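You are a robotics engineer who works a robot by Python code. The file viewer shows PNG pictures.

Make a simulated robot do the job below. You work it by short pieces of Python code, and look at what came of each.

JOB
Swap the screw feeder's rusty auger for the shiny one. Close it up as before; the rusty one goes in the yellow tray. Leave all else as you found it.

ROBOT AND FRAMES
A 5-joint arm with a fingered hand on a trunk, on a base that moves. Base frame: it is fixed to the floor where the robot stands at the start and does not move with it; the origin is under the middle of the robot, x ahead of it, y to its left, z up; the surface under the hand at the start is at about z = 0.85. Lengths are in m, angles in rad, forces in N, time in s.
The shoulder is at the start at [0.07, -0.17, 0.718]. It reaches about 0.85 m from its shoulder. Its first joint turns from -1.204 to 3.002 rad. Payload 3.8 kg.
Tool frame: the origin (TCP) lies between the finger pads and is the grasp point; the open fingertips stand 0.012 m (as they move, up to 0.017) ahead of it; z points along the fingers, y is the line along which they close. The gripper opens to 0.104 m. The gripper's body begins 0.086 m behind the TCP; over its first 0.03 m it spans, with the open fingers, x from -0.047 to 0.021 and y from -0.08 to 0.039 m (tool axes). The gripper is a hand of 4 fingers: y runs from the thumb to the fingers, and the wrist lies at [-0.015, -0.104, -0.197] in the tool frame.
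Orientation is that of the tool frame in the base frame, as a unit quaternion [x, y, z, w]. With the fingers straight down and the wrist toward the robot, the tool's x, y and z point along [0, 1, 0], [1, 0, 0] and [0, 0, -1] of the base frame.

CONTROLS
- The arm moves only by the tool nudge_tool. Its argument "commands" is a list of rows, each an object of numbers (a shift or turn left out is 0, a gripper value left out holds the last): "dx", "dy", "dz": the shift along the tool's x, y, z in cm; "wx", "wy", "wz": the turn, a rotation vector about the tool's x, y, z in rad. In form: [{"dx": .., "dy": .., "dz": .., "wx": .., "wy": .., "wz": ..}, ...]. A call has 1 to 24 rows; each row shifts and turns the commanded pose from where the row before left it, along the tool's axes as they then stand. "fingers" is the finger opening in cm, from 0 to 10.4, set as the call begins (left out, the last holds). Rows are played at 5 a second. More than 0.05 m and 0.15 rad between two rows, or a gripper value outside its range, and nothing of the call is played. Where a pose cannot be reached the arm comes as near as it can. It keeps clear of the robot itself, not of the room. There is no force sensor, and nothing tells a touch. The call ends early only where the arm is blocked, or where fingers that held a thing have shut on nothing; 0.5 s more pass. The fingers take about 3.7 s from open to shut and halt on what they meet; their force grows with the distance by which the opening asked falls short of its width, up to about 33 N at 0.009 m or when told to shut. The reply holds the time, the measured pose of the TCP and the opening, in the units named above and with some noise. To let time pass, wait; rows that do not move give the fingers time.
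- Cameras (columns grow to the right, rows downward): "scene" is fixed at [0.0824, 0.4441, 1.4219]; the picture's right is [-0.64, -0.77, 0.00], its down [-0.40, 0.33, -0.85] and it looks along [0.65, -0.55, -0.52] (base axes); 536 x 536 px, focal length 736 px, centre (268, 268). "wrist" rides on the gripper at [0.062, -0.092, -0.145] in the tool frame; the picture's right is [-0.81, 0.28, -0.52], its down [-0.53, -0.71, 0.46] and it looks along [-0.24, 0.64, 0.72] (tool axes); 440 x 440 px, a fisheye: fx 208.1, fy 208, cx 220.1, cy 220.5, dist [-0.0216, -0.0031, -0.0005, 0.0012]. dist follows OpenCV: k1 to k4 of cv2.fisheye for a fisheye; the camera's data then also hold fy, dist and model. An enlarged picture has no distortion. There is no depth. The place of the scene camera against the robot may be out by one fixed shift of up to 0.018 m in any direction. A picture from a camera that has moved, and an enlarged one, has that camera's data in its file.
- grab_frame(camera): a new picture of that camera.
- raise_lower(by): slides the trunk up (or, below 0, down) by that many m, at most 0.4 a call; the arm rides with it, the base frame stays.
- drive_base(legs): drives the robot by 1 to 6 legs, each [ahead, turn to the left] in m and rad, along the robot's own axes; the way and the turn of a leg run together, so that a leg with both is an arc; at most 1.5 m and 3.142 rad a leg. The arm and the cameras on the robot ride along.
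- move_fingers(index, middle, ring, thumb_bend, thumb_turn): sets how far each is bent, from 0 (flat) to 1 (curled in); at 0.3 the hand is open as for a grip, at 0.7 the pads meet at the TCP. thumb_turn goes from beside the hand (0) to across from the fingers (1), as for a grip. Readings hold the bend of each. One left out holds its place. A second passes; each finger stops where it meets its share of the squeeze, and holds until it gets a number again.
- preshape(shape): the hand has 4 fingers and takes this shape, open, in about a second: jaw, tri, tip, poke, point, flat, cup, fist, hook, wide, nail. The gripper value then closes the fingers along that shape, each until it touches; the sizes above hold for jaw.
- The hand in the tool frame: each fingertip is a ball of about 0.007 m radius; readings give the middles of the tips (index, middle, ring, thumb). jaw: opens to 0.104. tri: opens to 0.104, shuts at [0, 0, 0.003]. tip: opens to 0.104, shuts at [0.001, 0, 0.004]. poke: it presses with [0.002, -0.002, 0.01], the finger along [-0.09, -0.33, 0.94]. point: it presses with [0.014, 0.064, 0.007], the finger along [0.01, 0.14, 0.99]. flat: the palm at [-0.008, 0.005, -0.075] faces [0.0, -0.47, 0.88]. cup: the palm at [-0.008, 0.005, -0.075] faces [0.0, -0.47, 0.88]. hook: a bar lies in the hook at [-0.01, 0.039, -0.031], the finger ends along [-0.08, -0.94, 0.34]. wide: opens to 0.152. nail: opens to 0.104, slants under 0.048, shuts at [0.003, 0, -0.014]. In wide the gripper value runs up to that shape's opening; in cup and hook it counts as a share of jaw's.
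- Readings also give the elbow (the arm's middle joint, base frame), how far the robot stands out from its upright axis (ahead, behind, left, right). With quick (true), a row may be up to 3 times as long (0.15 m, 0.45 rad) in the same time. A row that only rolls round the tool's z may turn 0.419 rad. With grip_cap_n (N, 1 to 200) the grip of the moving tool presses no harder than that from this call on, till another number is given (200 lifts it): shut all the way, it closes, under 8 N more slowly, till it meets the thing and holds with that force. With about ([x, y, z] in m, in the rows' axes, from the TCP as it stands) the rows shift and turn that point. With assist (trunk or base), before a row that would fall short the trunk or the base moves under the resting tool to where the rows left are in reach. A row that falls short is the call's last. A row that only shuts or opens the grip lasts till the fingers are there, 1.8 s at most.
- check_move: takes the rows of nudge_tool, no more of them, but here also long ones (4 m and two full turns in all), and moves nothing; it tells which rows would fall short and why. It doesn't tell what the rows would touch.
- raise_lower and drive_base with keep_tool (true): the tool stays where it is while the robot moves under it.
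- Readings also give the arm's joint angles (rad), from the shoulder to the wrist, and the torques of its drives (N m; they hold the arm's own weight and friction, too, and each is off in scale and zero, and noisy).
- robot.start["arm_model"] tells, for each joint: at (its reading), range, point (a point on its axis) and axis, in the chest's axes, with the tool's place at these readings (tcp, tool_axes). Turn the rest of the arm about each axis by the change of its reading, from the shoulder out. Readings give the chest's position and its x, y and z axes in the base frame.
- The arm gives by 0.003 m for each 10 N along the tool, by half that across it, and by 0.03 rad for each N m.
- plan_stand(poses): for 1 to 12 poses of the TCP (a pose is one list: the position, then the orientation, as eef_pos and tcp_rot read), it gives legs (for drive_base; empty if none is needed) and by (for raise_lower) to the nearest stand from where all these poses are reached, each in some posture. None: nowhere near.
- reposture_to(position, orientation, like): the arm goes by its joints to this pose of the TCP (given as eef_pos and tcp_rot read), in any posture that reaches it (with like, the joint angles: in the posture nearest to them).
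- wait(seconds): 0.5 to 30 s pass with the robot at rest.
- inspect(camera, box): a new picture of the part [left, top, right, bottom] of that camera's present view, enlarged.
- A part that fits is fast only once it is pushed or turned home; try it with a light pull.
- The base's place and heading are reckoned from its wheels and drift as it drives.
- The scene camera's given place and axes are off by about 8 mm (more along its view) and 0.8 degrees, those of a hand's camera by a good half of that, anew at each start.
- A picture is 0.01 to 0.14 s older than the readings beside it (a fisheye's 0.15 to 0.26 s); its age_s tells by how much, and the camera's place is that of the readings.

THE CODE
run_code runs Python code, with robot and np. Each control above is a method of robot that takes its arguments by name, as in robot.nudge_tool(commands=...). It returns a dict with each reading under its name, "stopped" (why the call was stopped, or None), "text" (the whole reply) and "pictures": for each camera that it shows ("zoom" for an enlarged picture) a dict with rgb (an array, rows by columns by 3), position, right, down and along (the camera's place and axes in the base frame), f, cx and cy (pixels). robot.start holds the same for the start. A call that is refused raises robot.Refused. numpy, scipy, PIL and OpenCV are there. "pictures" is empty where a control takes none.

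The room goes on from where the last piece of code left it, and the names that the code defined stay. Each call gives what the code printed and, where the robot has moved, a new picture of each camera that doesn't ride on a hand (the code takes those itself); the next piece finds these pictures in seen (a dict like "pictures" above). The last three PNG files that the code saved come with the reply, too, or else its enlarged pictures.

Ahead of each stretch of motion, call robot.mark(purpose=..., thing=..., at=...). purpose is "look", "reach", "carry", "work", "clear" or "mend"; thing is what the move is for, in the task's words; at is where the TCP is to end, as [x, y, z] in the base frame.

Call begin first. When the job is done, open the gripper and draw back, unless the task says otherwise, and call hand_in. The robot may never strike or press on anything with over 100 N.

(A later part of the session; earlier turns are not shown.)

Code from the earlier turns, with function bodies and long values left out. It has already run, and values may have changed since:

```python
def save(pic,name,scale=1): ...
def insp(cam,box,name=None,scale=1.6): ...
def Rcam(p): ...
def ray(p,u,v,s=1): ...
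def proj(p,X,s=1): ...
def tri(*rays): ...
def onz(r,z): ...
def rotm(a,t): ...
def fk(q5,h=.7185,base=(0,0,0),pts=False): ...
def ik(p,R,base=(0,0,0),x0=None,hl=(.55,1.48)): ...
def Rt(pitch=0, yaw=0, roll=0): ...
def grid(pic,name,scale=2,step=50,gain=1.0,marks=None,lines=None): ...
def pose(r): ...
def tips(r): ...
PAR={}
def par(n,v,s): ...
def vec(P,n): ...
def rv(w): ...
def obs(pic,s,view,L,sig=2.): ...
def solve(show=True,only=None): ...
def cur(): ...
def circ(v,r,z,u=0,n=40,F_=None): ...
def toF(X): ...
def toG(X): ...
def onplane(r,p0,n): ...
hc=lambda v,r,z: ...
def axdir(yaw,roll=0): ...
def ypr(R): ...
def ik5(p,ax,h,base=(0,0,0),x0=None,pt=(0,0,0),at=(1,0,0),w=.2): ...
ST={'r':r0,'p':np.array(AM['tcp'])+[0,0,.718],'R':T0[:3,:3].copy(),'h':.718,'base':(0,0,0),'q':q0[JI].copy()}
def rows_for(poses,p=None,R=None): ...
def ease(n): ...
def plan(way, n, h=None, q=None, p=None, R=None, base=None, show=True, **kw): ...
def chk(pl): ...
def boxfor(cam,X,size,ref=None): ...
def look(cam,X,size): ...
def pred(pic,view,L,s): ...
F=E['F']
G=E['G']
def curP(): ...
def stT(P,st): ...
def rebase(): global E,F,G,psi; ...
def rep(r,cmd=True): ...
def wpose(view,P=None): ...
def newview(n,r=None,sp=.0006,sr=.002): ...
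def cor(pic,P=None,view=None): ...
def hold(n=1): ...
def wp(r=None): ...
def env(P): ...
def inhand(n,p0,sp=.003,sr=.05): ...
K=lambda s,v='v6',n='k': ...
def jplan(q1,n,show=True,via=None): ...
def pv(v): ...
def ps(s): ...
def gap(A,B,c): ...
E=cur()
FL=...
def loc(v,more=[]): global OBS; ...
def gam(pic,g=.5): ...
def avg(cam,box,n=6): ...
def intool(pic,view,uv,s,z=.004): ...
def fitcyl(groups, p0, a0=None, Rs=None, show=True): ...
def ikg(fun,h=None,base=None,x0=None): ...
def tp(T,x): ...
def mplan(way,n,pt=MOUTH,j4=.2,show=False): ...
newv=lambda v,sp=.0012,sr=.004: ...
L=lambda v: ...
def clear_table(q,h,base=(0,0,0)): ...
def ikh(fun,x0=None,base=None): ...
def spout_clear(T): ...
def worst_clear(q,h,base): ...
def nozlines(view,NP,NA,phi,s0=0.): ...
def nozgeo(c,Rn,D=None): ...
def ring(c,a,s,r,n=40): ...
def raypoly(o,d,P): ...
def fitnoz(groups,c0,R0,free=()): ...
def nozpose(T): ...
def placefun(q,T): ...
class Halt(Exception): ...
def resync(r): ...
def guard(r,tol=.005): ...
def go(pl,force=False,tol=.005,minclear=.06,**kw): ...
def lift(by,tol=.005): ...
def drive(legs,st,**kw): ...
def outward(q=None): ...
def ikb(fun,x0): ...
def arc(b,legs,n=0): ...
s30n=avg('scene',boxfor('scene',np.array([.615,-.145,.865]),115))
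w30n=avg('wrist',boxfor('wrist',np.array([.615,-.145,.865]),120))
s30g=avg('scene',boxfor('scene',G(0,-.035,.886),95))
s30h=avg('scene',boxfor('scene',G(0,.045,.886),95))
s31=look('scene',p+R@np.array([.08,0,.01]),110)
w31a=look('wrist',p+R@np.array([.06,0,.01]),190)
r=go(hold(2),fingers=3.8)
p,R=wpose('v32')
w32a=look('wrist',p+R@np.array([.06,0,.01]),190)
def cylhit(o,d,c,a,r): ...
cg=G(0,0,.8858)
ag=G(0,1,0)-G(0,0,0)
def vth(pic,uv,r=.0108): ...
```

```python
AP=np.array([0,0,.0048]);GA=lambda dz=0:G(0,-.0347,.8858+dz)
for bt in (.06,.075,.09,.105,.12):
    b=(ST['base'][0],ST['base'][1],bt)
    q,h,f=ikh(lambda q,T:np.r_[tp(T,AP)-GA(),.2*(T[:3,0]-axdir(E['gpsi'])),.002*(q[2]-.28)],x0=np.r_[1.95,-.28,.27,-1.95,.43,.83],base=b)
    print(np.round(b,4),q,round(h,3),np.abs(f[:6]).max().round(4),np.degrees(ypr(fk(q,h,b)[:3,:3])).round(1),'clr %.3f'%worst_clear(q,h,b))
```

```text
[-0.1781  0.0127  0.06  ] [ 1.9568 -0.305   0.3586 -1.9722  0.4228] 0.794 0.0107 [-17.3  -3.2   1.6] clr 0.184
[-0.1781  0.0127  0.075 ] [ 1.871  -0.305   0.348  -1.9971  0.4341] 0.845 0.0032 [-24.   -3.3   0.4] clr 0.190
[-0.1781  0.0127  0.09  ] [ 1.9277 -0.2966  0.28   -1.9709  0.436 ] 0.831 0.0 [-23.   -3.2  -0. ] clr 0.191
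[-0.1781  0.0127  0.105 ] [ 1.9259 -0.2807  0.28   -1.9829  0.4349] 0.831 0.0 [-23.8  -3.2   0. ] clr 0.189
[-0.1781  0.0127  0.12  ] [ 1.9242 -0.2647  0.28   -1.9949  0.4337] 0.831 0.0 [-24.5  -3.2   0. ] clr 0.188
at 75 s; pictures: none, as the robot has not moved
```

```python
r=lift(.172)
robot.mark(purpose='reach',thing='shiny auger',at=[float(x) for x in GA(.004)])
r=drive([[0,.099-ST['base'][2]]],'b5')
q,h,f=ikh(lambda q,T:np.r_[tp(T,AP)-GA(),.2*(T[:3,0]-axdir(E['gpsi'])),.002*(q[2]-.28)],x0=np.r_[1.95,-.28,.27,-1.95,.43,.83])
print(ST['base'],q,h,np.abs(f[:6]).max(),ST['h']-h)
newview('v33');newv('v33')
w33=robot.grab_frame(camera='wrist')['pictures']['wrist'];grid(cor(w33),'b.png',2.4,marks=[eval(e,E) for e in FL]+[G(0,-.079,.8858),G(0,.095,.8858)])
w33n=avg('wrist',boxfor('wrist',np.array([.615,-.145,.865]),120));grid(w33n,'c.png',2.4,gain=1.3)
w33a=look('wrist',F(0,0,.93),90);pred(w33a,'v33',FL,2.4);grid(w33a,'a.png',2.4,gain=1.3)
```

```text
t 77.9 stop None | tcp [ 0.4701 -0.3181  1.0401] F [-0.0868 -0.3612  1.0401] pyr [  3.25 -19.27   5.57] | err mm [ 0.2  0.6 -1.3] deg [ 0.16  0.07 -0.26]
   q [ 2.032  0.079  0.328 -1.649  0.096] chest [-0.1763, 0.0135, 0.8719] h 0.872 gap 0.0382 tq [17.96 -1.65  0.91  5.89 -0.07  0.6   0.02]
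t 79.4 stop None | tcp [ 0.5377 -0.1199  1.0406] F [-0.0305 -0.1595  1.0406] pyr [ 3.44 -2.61  5.59] | err mm [-0.1  1.  -0.8] deg [ 0.15 -0.08 -0.16]
   q [ 2.032  0.079  0.33  -1.651  0.096] chest [-0.1759, 0.0135, 0.8719] h 0.872 gap 0.0382 tq [18.05 -1.07  1.04  6.05 -0.09  0.53 -0.01]
   odo [-0.1759  0.0135  0.0971] [-0.1773, 0.0134, 0.095]
(np.float64(-0.17780386654414534), np.float64(0.012289366884755727), np.float64(0.09673042405113663)) [ 1.9283 -0.2903  0.28   -1.9766  0.4362] 0.8302664770846775 5.727140983680101e-12 0.041733522915322396
[('F(-pw,pb,pz)', 382, 608), ('F(-pw,-pb,pz)', 522, 676), ('F(pw,pb,pz)', 735, 333), ('F(pw,-pb,pz)', 843, 391), ('F(pi,-pb,pz)', 789, 439), ('F(-pi,-pb,pz)', 598, 608), ('F(-pi,pb,pz)', 466, 543), ('F(-pw,pb,bz)', 422, 717), ('F(-pw,-pb,bz)', 547, 776)]
at 79 s; pictures: scene, b.png, c.png, a.png
```

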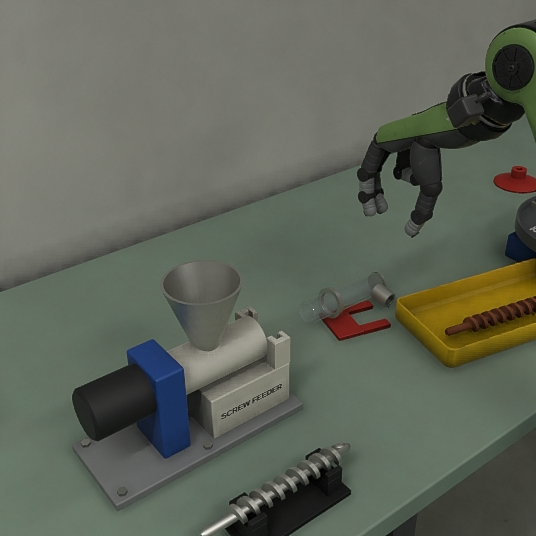

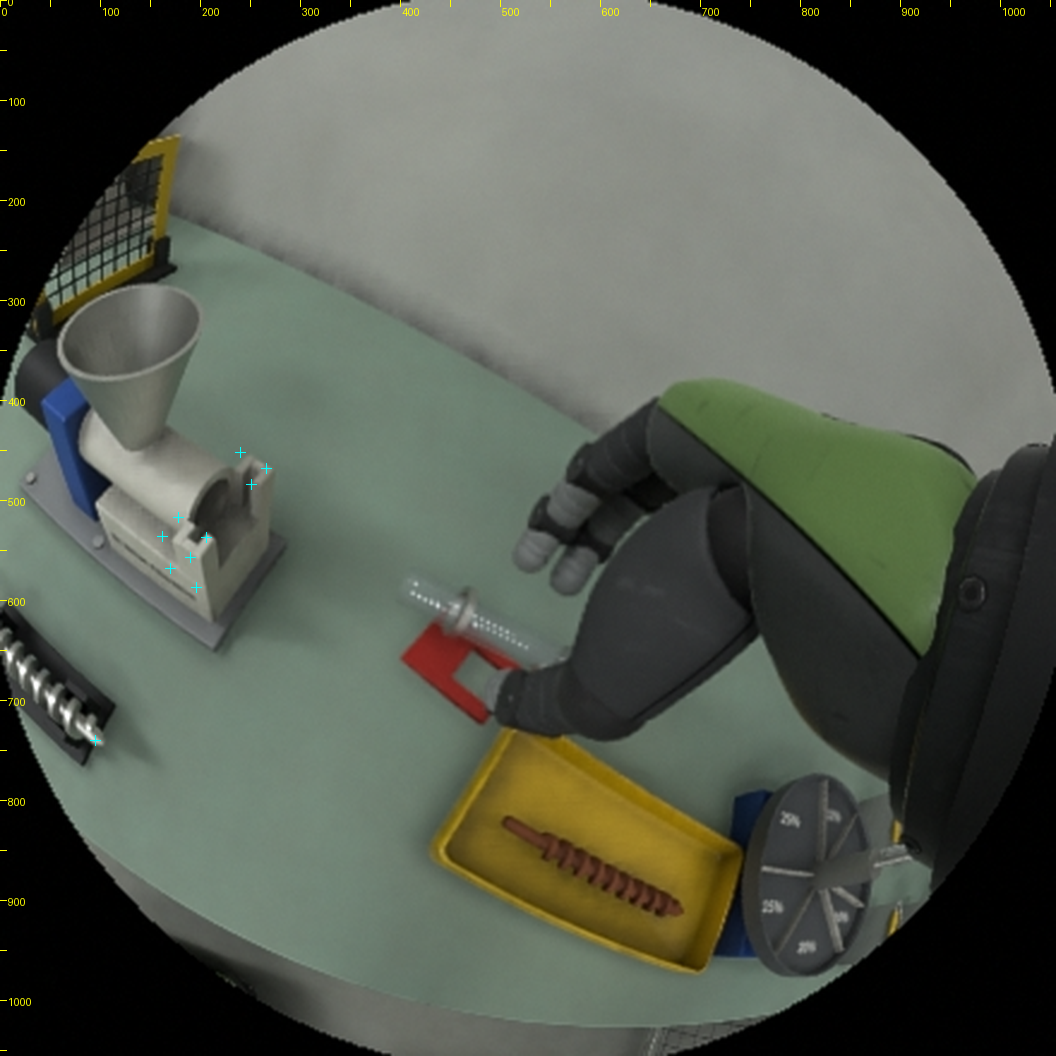

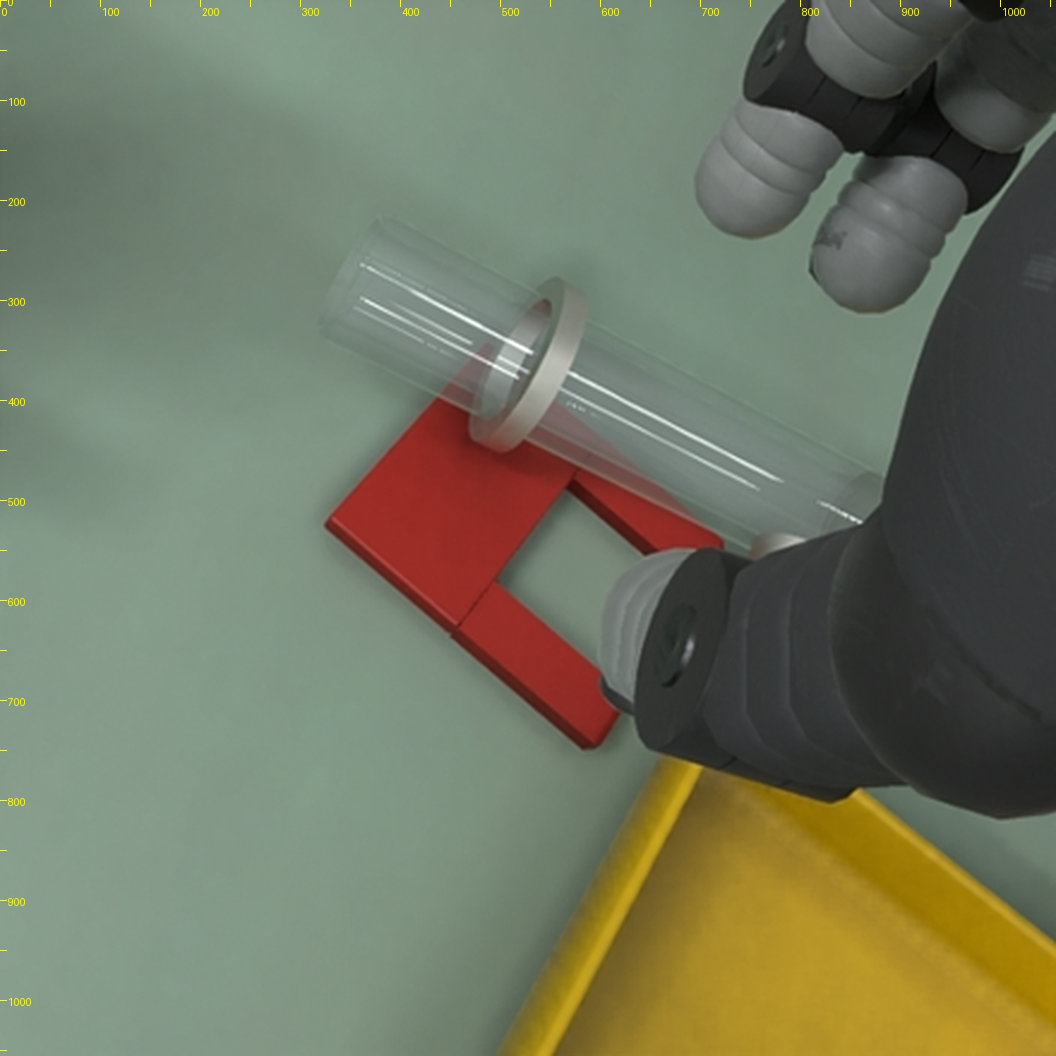

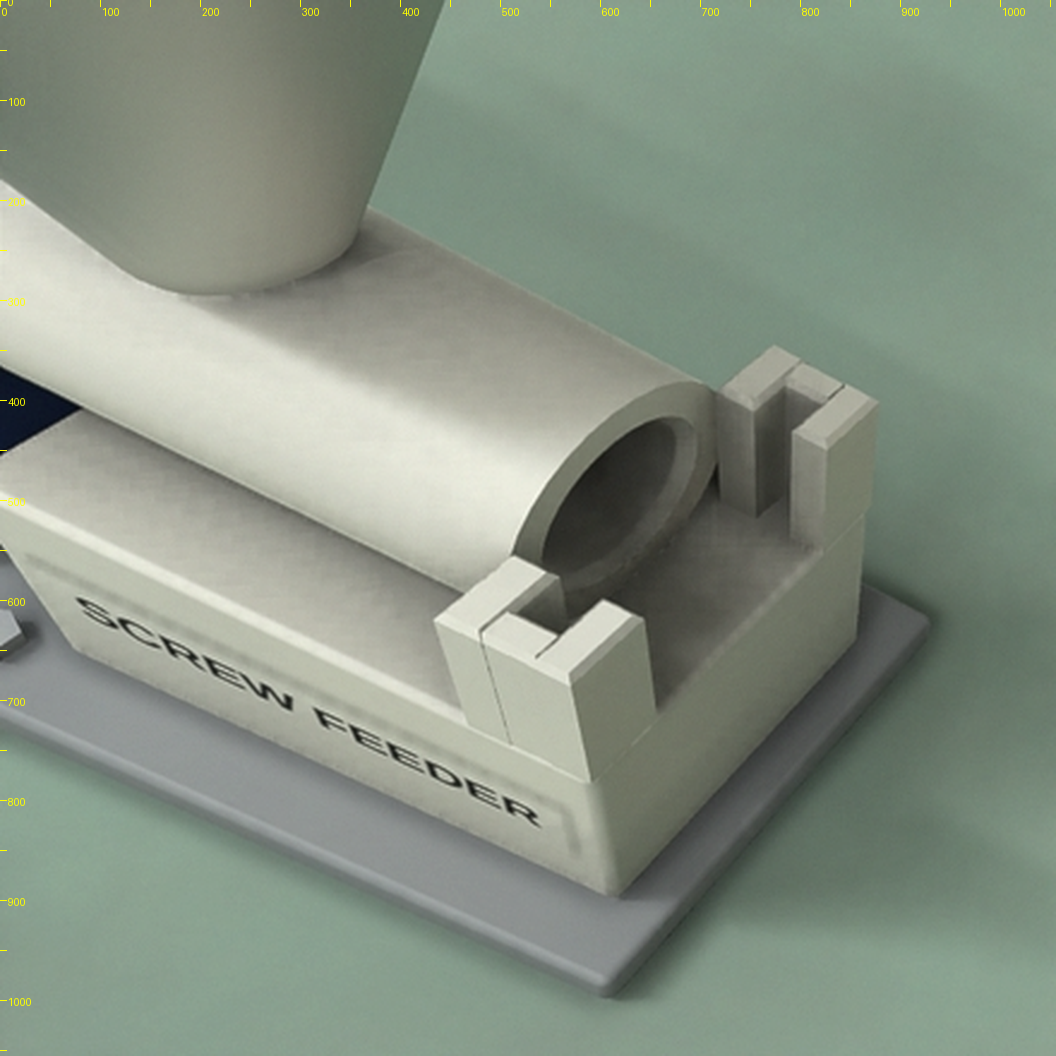

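```python
obs(w33a,2.4,'v33',list(zip(FL,*zip(*[(435,622),(568,683),(775,346),(879,402),(824,447),(643,618),(513,556),(468,724),(590,782)]))),3)
s33=look('scene',wp()[0],70);pred(s33,'v33',[f'TIP("v33",{i})' for i in (0,1,3)],2);grid(cor(s33),'a.png',2,gain=1.3,marks=[E['TIP']('v33',i) for E in [cur()] for i in (0,1,3)])
```

```text
[('TIP("v33",0)', 187, 458), ('TIP("v33",1)', 361, 411), ('TIP("v33",3)', 837, 747)]
at 79 s; pictures: a.png
```

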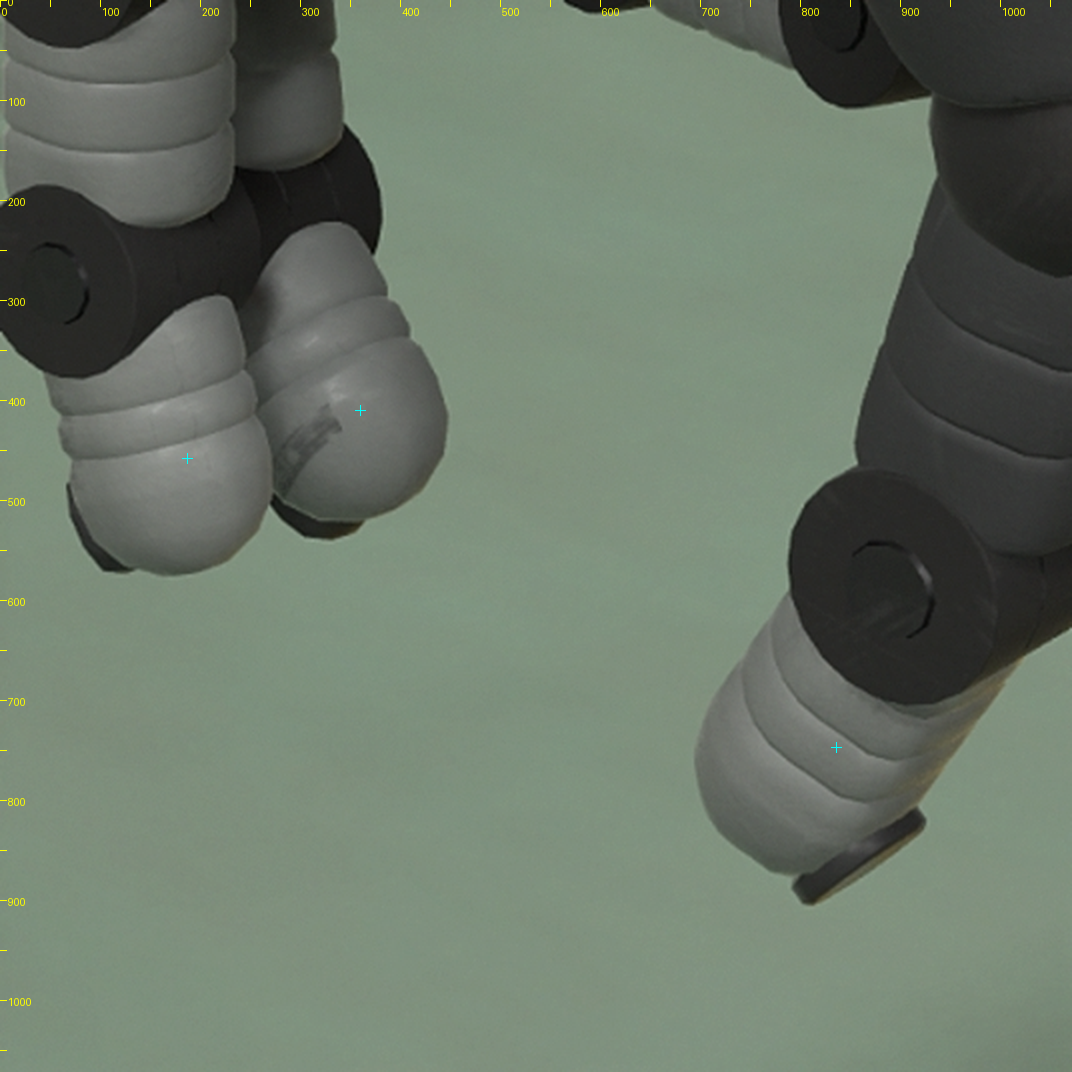

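```python
obs(s33,2,'v33',[('TIP("v33",0)',171,474),('TIP("v33",1)',347,420),('TIP("v33",3)',808,760)],8)
for k,sg in (('b5x',.006),('b5y',.006),('b5t',.01)): PAR[k][2]=sg
loc('v33');print({k:round(PAR[k][0],4) for k in pv('v33')})
q,h,f=ikh(lambda q,T:np.r_[tp(T,AP)-GA(),.2*(T[:3,0]-axdir(E['gpsi'])),.002*(q[2]-.28)],x0=np.r_[1.95,-.28,.27,-1.95,.43,.83])
print(ST['base'],q,h,np.abs(f[:6]).max(),ST['h']-h)
pl=jplan(q,12);chk(pl)
```

```text
b5x=-0.0042±0.0013; b5y=0.0023±0.0034; b5t=0.0013±0.0043
rms 0.6078546497632157
true tcp F [-0.0329 -0.1548  1.042 ] [ 3.4196 -2.5558  5.7207] cmd F [-0.0327 -0.156   1.0414] [ 3.3723 -2.3622  5.4423]
{'v33p0': np.float64(-0.0001), 'v33p1': np.float64(0.0001), 'v33p2': np.float64(0.0014), 'v33r0': np.float64(0.0023), 'v33r1': np.float64(0.0003), 'v33r2': np.float64(-0.0007)}
(np.float64(-0.18008899974410264), np.float64(0.015803661203625374), np.float64(0.09838059500092972)) [ 1.9183 -0.2818  0.28   -1.9763  0.4298] 0.8351967671289058 6.468008073579057e-09 0.036803232871094105
  [ 0.5329 -0.1038  1.0353] [ 1.9 -2.3  5.5] [ 2.039   0.0605  0.299  -1.6527  0.1082] tab 0.256
  [ 0.5287 -0.0875  1.0272] [-0.  -2.2  5.5] [ 2.0302  0.0357  0.2976 -1.6762  0.1316] tab 0.253
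  [ 0.523  -0.0682  1.0174] [-2.3 -2.2  5.4] [ 2.0197  0.0058  0.2959 -1.7044  0.1596] tab 0.251
  [ 0.5158 -0.047   1.0064] [-5.  -2.2  5.2] [ 2.0078 -0.0278  0.2941 -1.7362  0.1912] tab 0.248
  [ 0.5071 -0.025   0.9946] [-7.8 -2.3  4.8] [ 1.9951 -0.0639  0.2921 -1.7703  0.2251] tab 0.245
  [ 0.4971 -0.0029  0.9825] [-10.6  -2.4   4.4] [ 1.9819 -0.1013  0.29   -1.8057  0.2603] tab 0.241
  [0.4862 0.0184 0.9705] [-13.5  -2.5   3.7] [ 1.9687 -0.1387  0.2879 -1.841   0.2954] tab 0.238
  [0.4747 0.0381 0.9591] [-16.2  -2.7   3. ] [ 1.956  -0.1748  0.2859 -1.8752  0.3293] tab 0.235
  [0.4633 0.0559 0.9488] [-18.6  -2.9   2.2] [ 1.9441 -0.2085  0.2841 -1.907   0.3609] tab 0.232
  [0.4527 0.071  0.9397] [-20.8  -3.    1.4] [ 1.9336 -0.2383  0.2824 -1.9352  0.3889] tab 0.230
  [0.4434 0.0832 0.9324] [-22.6  -3.1   0.6] [ 1.9248 -0.2632  0.281  -1.9587  0.4123] tab 0.228
  [0.4363 0.0921 0.927 ] [-23.8  -3.2   0. ] [ 1.9183 -0.2818  0.28   -1.9763  0.4298] tab 0.226
every row is in reach
fingertips at the last pose, as now bent (base frame): [[0.464, 0.097, 0.912], [0.463, 0.08, 0.912], [0.456, 0.065, 0.981], [0.415, 0.092, 0.935]]
at 79 s; pictures: scene
```

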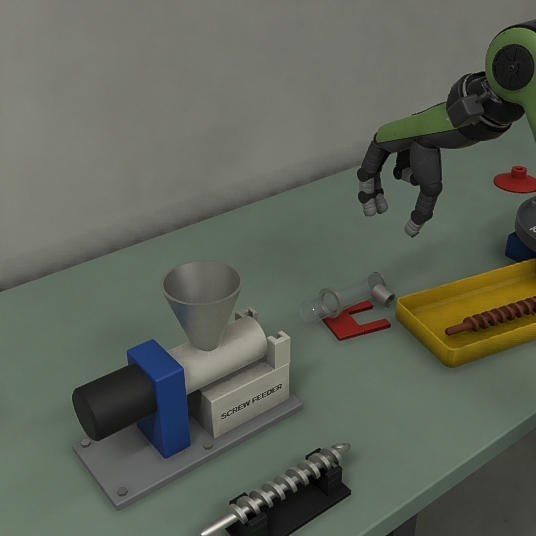

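```python
r=go(pl,fingers=5.0);print(r['fingertips'],r['bend'])
newview('v34');newv('v34')
s34=look('scene',GA(.02),100);w34=look('wrist',G(0,-.015,.885),130);w34a=look('wrist',F(0,0,.93),110)
E=cur();pred(w34a,'v34',FL,2.4)
RK=[G(su*uu,vv,.8838) for su in (-1,1) for uu in (.0117,.0169) for vv in (-.054,-.036,.036,.054)]
grid(cor(s34),'a.png',2,gain=1.3,marks=[E['TIP']('v34',i) for i in (0,1,3)]+RK);grid(cor(w34),'b.png',2.4,gain=1.6,marks=RK);grid(w34a,'c.png',2.4,gain=1.3)
pred(s34,'v34',[f'TIP("v34",{i})' for i in (0,1,3)],2)
```

```text
t 82.5 stop None | tcp [0.4373 0.0928 0.9272] F [-0.1426  0.0473  0.9272] pyr [-23.68  -3.47  -0.08] | err mm [1.  0.7 0.2] deg [-0.09 -0.16 -0.28]
   q [ 1.93  -0.283  0.255 -1.958  0.435] chest [-0.1759, 0.0137, 0.8719] h 0.872 gap 0.0484 tq [17.18  1.79  1.14  6.74 -0.12  0.1  -0.04]
   elbow clear 0.229
[[0.0083, 0.032, 0.0042], [-0.0093, 0.0324, 0.0041], [-0.0247, -0.0061, -0.057], [0.0003, -0.0331, 0.0032]] [0.5, 0.51, 0.95, 0.53, 1.0]
[('F(-pw,pb,pz)', 360, 735), ('F(-pw,-pb,pz)', 453, 813), ('F(pw,pb,pz)', 500, 399), ('F(pw,-pb,pz)', 581, 477), ('F(pi,-pb,pz)', 557, 539), ('F(-pi,-pb,pz)', 481, 740), ('F(-pi,pb,pz)', 390, 662), ('F(-pw,pb,bz)', 211, 797), ('F(-pw,-pb,bz)', 295, 863)]
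[('TIP("v34",0)', 238, 344), ('TIP("v34",1)', 387, 257), ('TIP("v34",3)', 766, 476)]
at 83 s; pictures: scene, a.png, b.png, c.png
```

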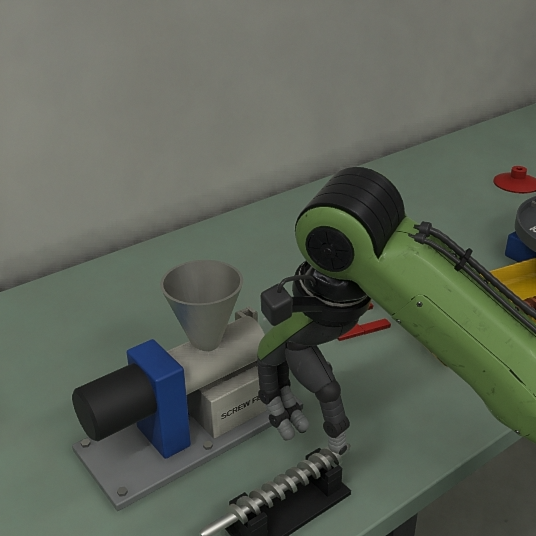

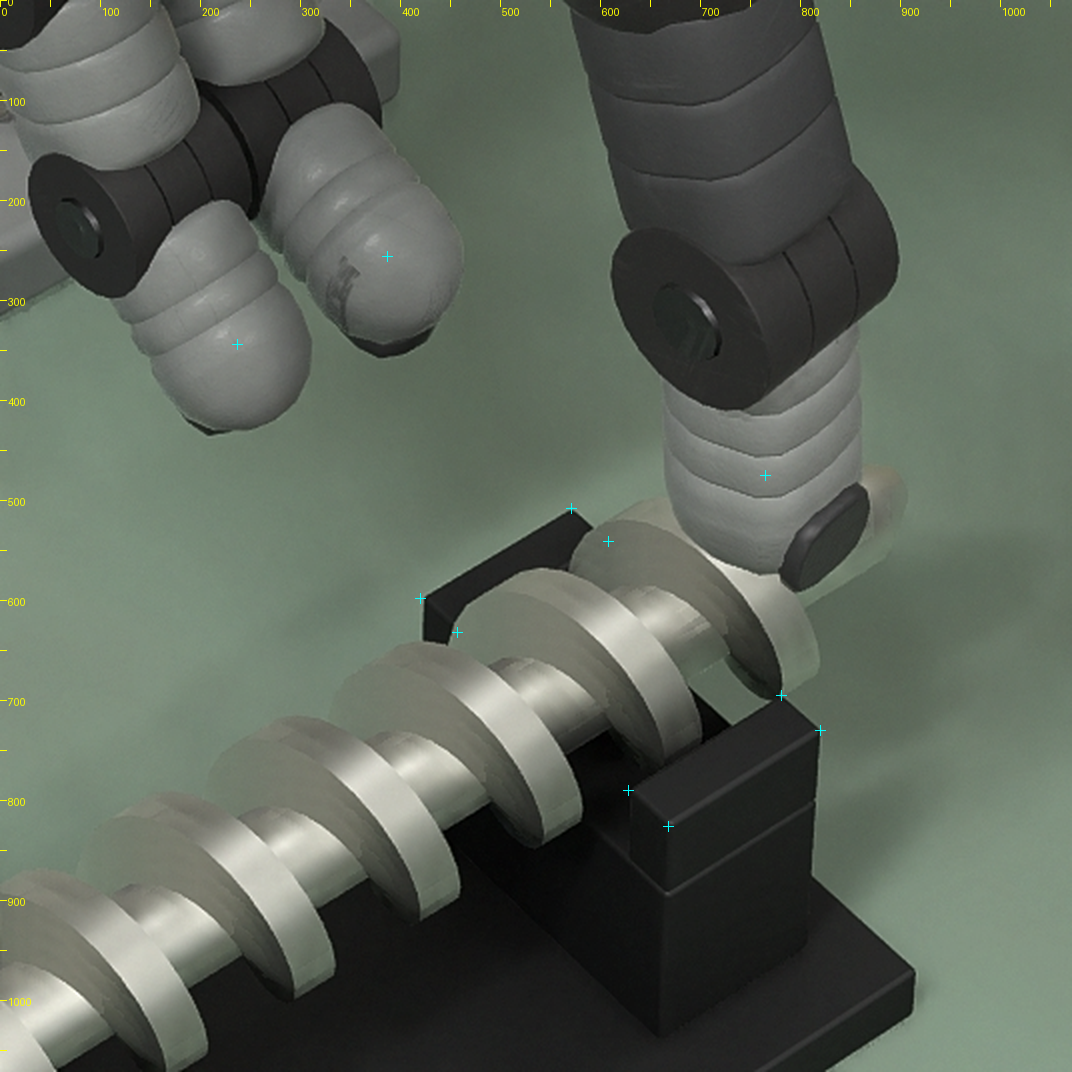

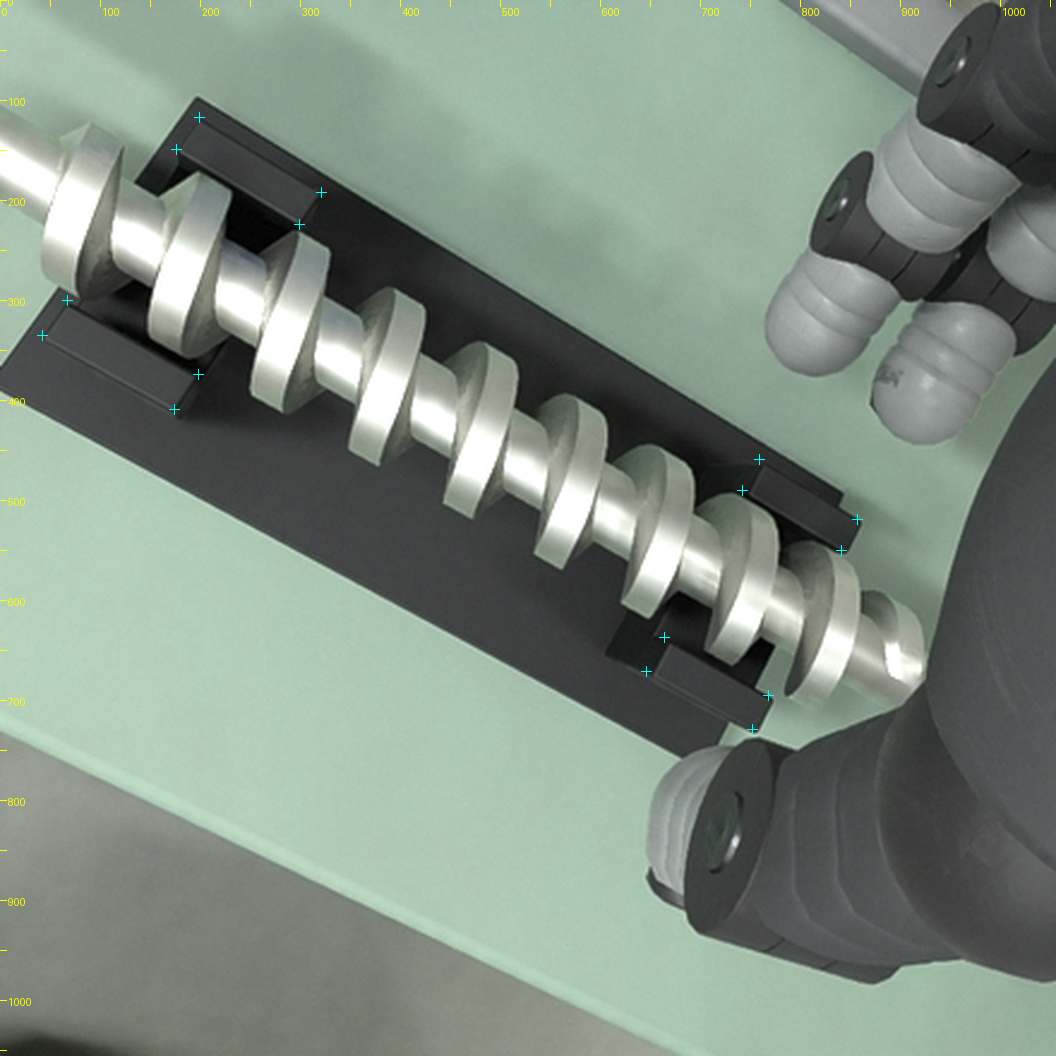

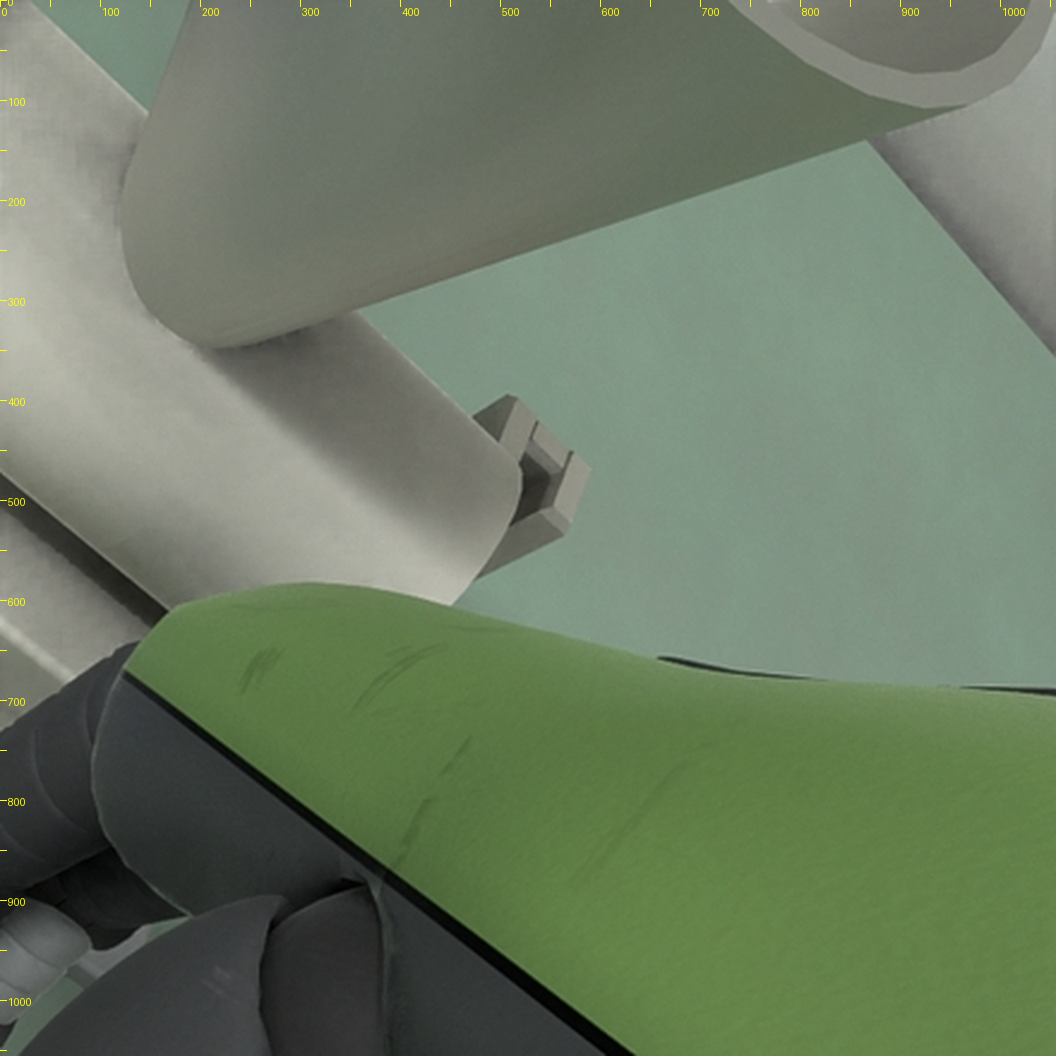

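```python
obs(s34,2,'v34',[('TIP("v34",0)',229,349),('TIP("v34",1)',381,260),('TIP("v34",3)',763,476)],6)
RKO=[((.0169,.054),201,120),((.0117,.054),178,152),((.0169,.036),323,195),((.0117,.036),301,226),((-.0117,.054),69,304),((-.0169,.054),45,337),((-.0117,.036),199,377),((-.0169,.036),177,410),((.0169,-.036),766,465),((.0117,-.036),749,495),((.0169,-.054),862,522),((.0117,-.054),846,553),((-.0117,-.036),670,642),((-.0169,-.036),653,674),((-.0117,-.054),773,699),((-.0169,-.054),757,732)]
obs(w34,2.4,'v34',[(f'G({a[0]},{a[1]},.8838)',u,v) for a,u,v in RKO],4)
obs(w34a,2.4,'v34',[('F(pw,pb,pz)',510,394),('F(pw,-pb,pz)',592,471),('F(pi,-pb,pz)',566,535)],4)
loc('v34');p,R=wpose('v34');print(toG(p+R@AP),[toG(E['TIP']('v34',i)) for i in (0,1,3)],vec(curP(),'ft'),vec(curP(),'th'));print(toG(ST['p']+ST['R']@AP))
```

```text
b5x=-0.0042±0.0002; b5y=0.0027±0.0017; b5t=0.0008±0.0022
rms 0.5017488060889731
true tcp F [-0.1423  0.0476  0.9264] [-23.9412  -3.5281   0.0971] cmd F [-0.1436  0.0466  0.927 ] [-23.847   -3.2203   0.    ]
[ 0.0013 -0.0336  0.922 ] [array([ 0.0315, -0.0257,  0.9094]), array([ 0.0318, -0.0433,  0.9093]), array([-0.0293, -0.0327,  0.9379])] [-0.0003  0.0007 -0.0001] [ 0.0004 -0.0013 -0.0005]
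[ 0.     -0.0346  0.9226]
at 83 s; pictures: none, as the robot has not moved
```

```python
r=lift(-.0362)
newview('v35');newv('v35')
s35=look('scene',GA(.0),100);w35=look('wrist',G(0,-.015,.885),150)
E=cur()
grid(cor(s35),'a.png',2,gain=1.3,marks=[E['TIP']('v35',i) for i in (0,1,3)]+RK);grid(cor(w35),'b.png',2.4,gain=1.6,marks=RK)
pred(s35,'v35',[f'TIP("v35",{i})' for i in (0,1,3)],2);pred(w35,'v35',[f'G({a[0]},{a[1]},.8838)' for a,u,v in RKO],2.4)
```

```text
t 83.5 stop None | tcp [0.4375 0.0944 0.8913] F [-0.1426  0.0489  0.8913] pyr [-23.68  -3.5   -0.08] | err mm [1.1 2.2 0.5] deg [-0.09 -0.16 -0.28]
   q [ 1.927 -0.284  0.26  -1.963  0.435] chest [-0.1765, 0.0143, 0.8356] h 0.8358 gap 0.0484 tq [17.96  1.01  0.84  5.89 -0.06  0.19  0.02]
[('TIP("v35",0)', 233, 476), ('TIP("v35",1)', 379, 387), ('TIP("v35",3)', 745, 627)]
[('G(0.0169,0.054,.8838)', 176, 98), ('G(0.0117,0.054,.8838)', 153, 130), ('G(0.0169,0.036,.8838)', 301, 175), ('G(0.0117,0.036,.8838)', 279, 208), ('G(-0.0117,0.054,.8838)', 41, 284), ('G(-0.0169,0.054,.8838)', 14, 320), ('G(-0.0117,0.036,.8838)', 176, 361), ('G(-0.0169,0.036,.8838)', 151, 396), ('G(0.0169,-0.036,.8838)', 737, 448), ('G(0.0117,-0.036,.8838)', 721, 479), ('G(0.0169,-0.054,.8838)', 833, 508), ('G(0.0117,-0.054,.8838)', 819, 539), ('G(-0.0117,-0.036,.8838)', 646, 627), ('G(-0.0169,-0.036,.8838)', 629, 662), ('G(-0.0117,-0.054,.8838)', 749, 686), ('G(-0.0169,-0.054,.8838)', 733, 720)]
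at 84 s; pictures: scene, a.png, b.png
```

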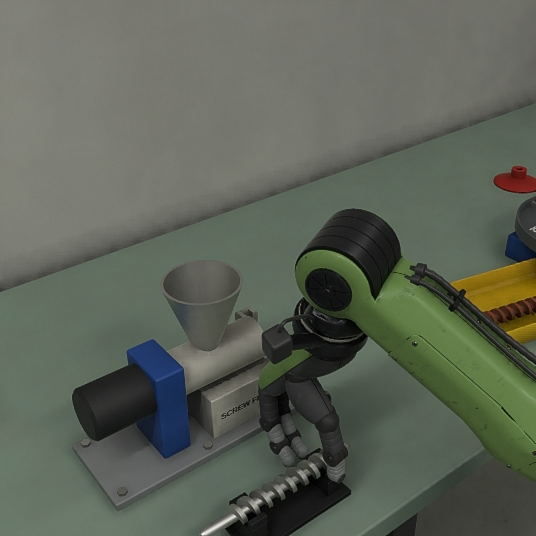

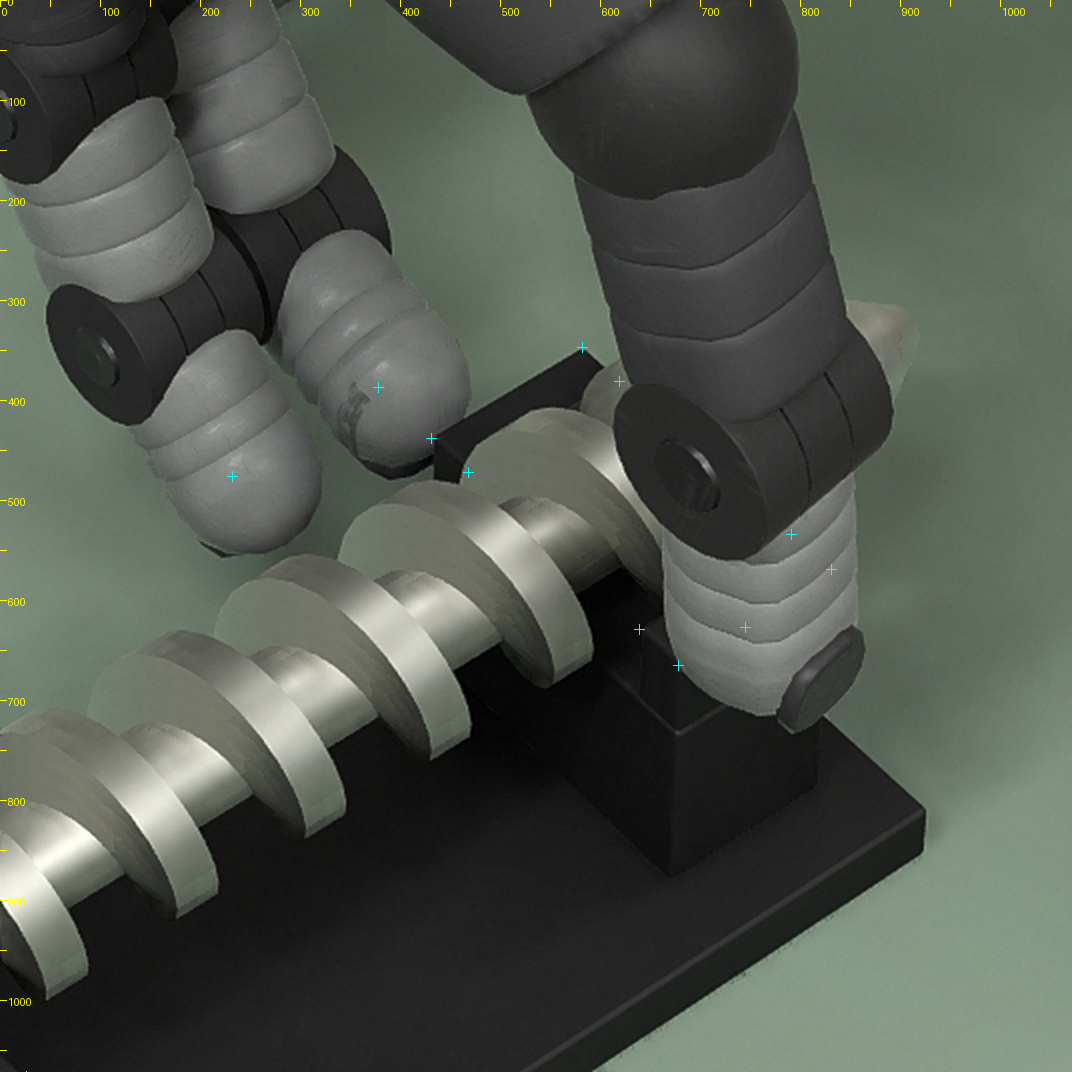

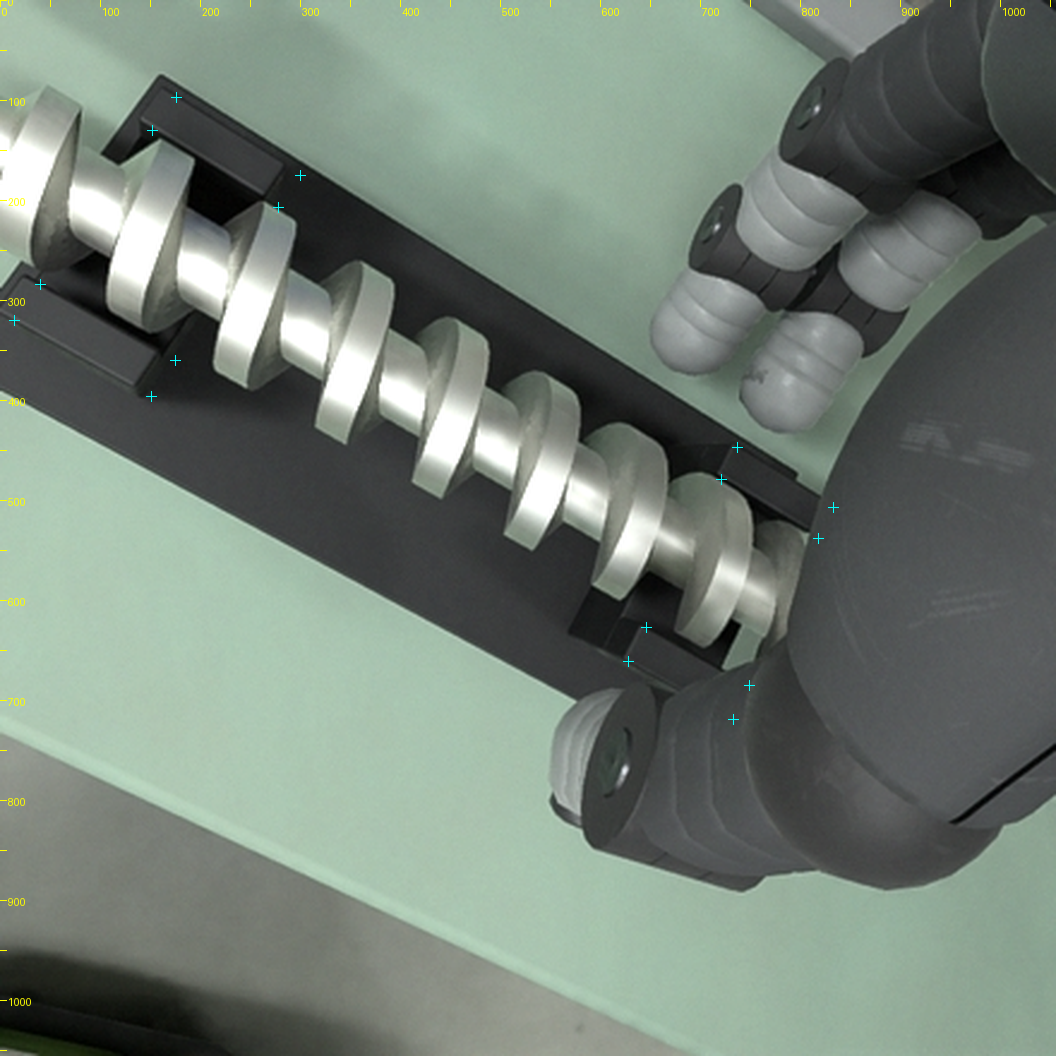

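```python
r=robot.move_fingers(index=.71,thumb_bend=.71);rep(r);print(r['fingertips'],r['bend'],r['shape'])
newview('v36');newv('v36')
s36=look('scene',GA(.0),100);w36=look('wrist',G(0,-.015,.885),150)
E=cur()
grid(cor(s36),'a.png',2,gain=1.3,marks=[E['TIP']('v36',i) for i in (0,1,3)]+RK);grid(cor(w36),'b.png',2.4,gain=1.6,marks=RK)
```

```text
t 84.8 stop None | tcp [0.4341 0.0938 0.8937] F [-0.1459  0.0481  0.8937] pyr [-23.6   -3.48  -0.16] | err mm [-2.3  1.6  2.9] deg [-0.17 -0.24 -0.26]
   q [ 1.929 -0.286  0.264 -1.97   0.436] chest [-0.1786, 0.0138, 0.8362] h 0.8358 gap 0.0152 tq [15.5   2.84  0.9   5.54 -0.01  1.73  0.09]
[[0.0063, 0.02, 0.0061], [-0.0093, 0.0324, 0.0041], [-0.0247, -0.0061, -0.057], [0.0003, -0.0095, 0.0042]] [0.58, 0.51, 0.95, 0.73, 1.0] fingers
at 85 s; pictures: scene, a.png, b.png
```

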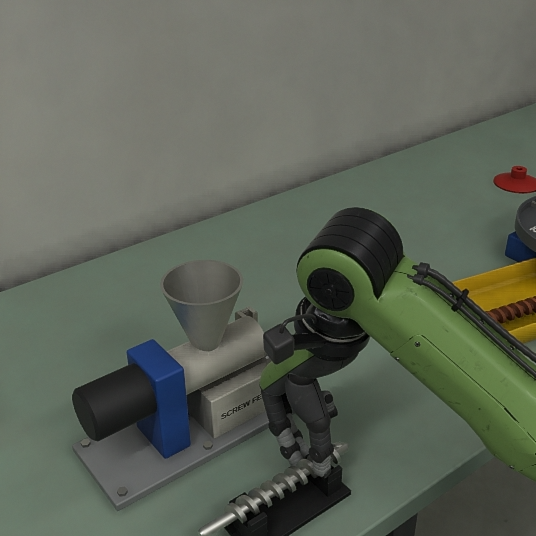

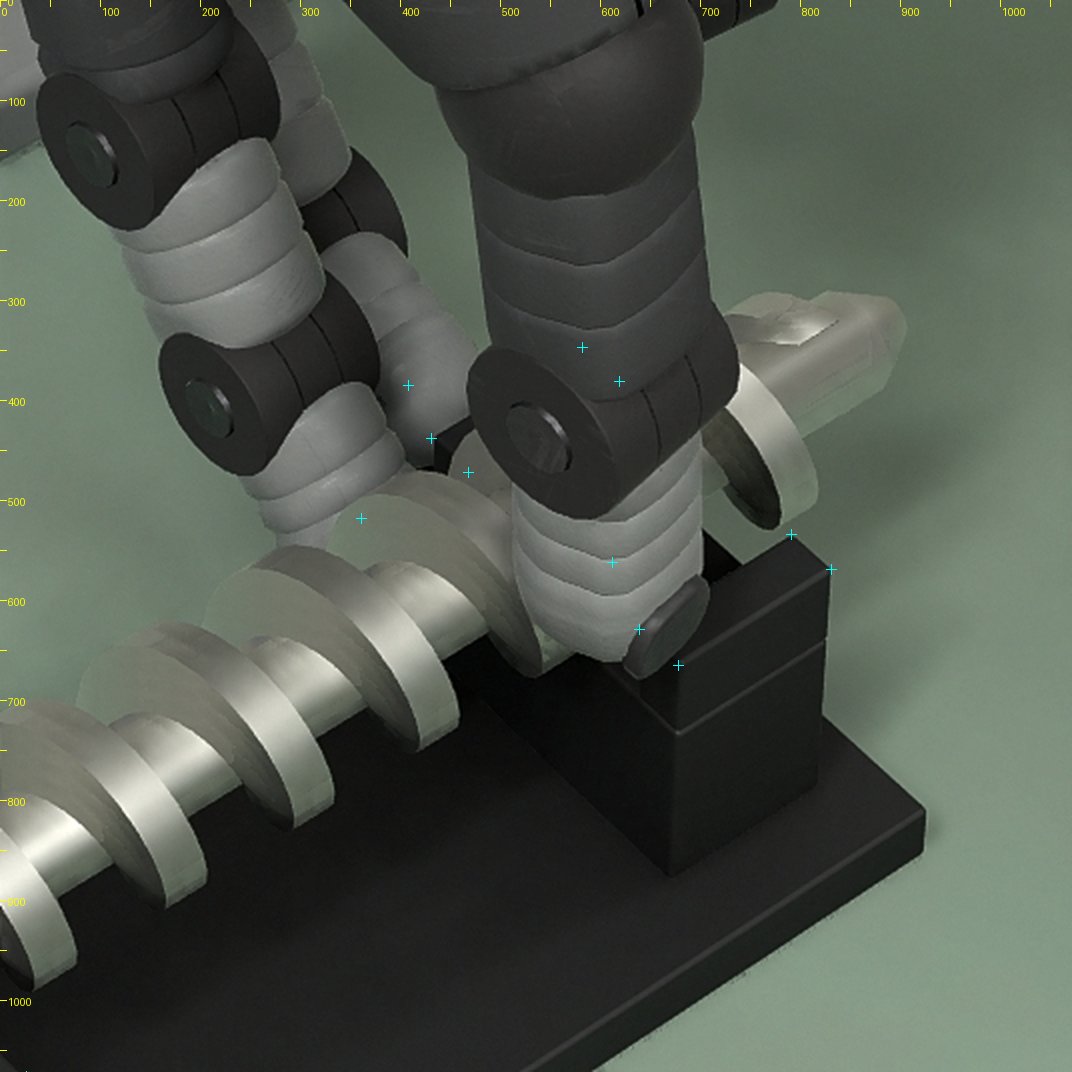

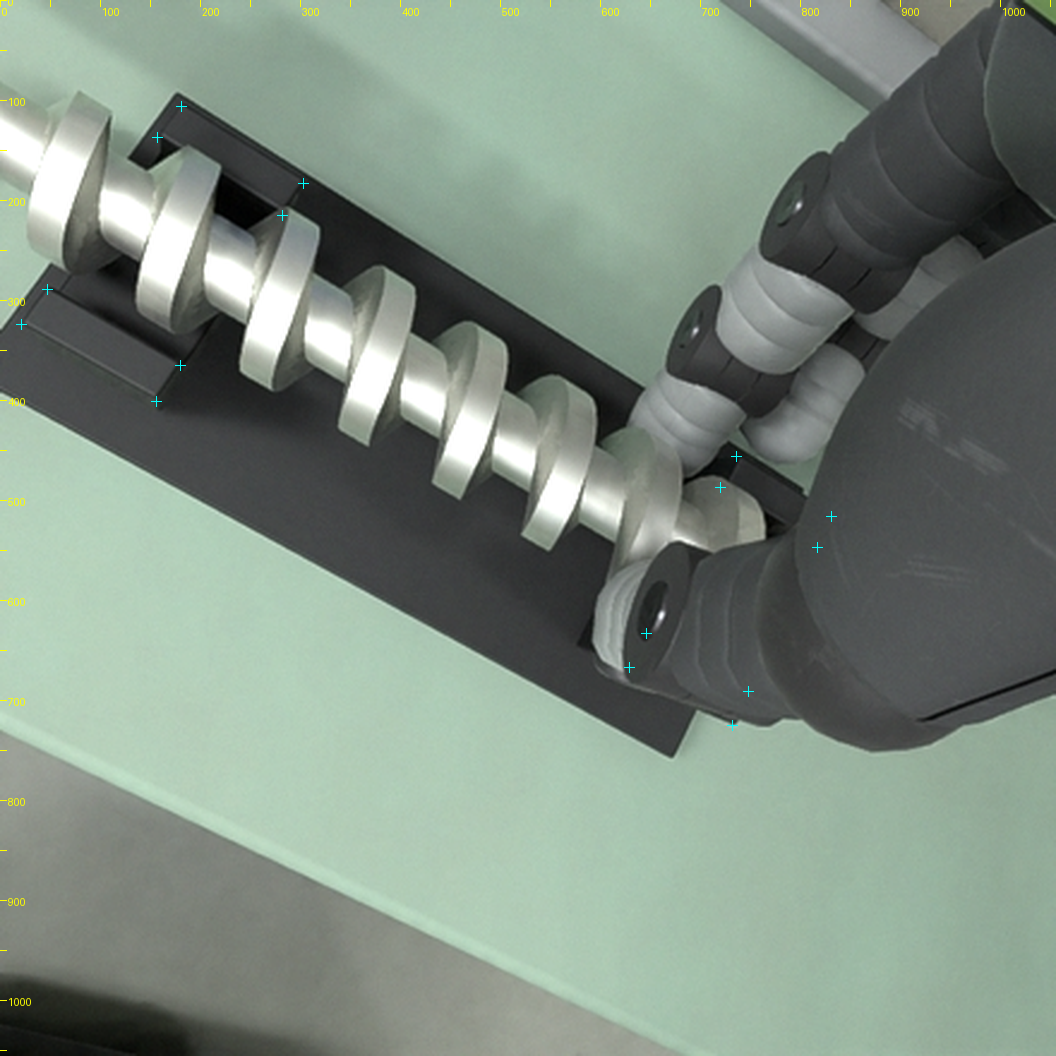

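```python
r=robot.move_fingers(thumb_bend=.645);rep(r);print(r['fingertips'],r['bend'],r['shape'])
r=robot.move_fingers(index=.72);rep(r);print(r['fingertips'],r['bend'],r['shape'])
newview('v37');newv('v37')
s37=look('scene',GA(.0),100);w37=look('wrist',G(0,-.015,.885),150)
E=cur()
grid(cor(s37),'a.png',2,gain=1.3,marks=[E['TIP']('v37',i) for i in (0,1,3)]+RK);grid(cor(w37),'b.png',2.4,gain=1.6,marks=RK)
p,R=wpose('v37');print(R.T@(GA()-p))
```

```text
t 86.1 stop None | tcp [0.4367 0.0933 0.8912] F [-0.1433  0.0477  0.8912] pyr [-23.68  -3.5   -0.08] | err mm [0.3 1.1 0.4] deg [-0.09 -0.16 -0.28]
   q [ 1.927 -0.284  0.258 -1.962  0.436] chest [-0.1752, 0.0151, 0.836] h 0.8358 gap 0.0225 tq [17.61  1.6   1.23  6.   -0.09  0.09 -0.04]
[[0.0063, 0.02, 0.0061], [-0.0093, 0.0324, 0.0041], [-0.0247, -0.0061, -0.057], [-0.0001, -0.0171, 0.0045]] [0.58, 0.51, 0.95, 0.65, 1.0] fingers
t 87.9 stop None | tcp [0.4381 0.0936 0.8909] F [-0.1419  0.0481  0.8909] pyr [-23.85  -3.72   0.2 ] | err mm [1.7 1.4 0.1] deg [ 0.2  -0.01 -0.5 ]
   q [ 1.916 -0.283  0.278 -1.97   0.44 ] chest [-0.1752, 0.0142, 0.8376] h 0.8358 gap 0.0157 tq [18.51  1.25  0.98  6.74 -0.13  0.1  -0.1 ]
[[0.0075, 0.0122, 0.005], [-0.0093, 0.0324, 0.0041], [-0.0247, -0.0061, -0.057], [0.0013, -0.0154, 0.0029]] [0.64, 0.51, 0.95, 0.63, 1.0] fingers
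[-0.0016 -0.0013  0.0061]
at 88 s; pictures: scene, a.png, b.png
```

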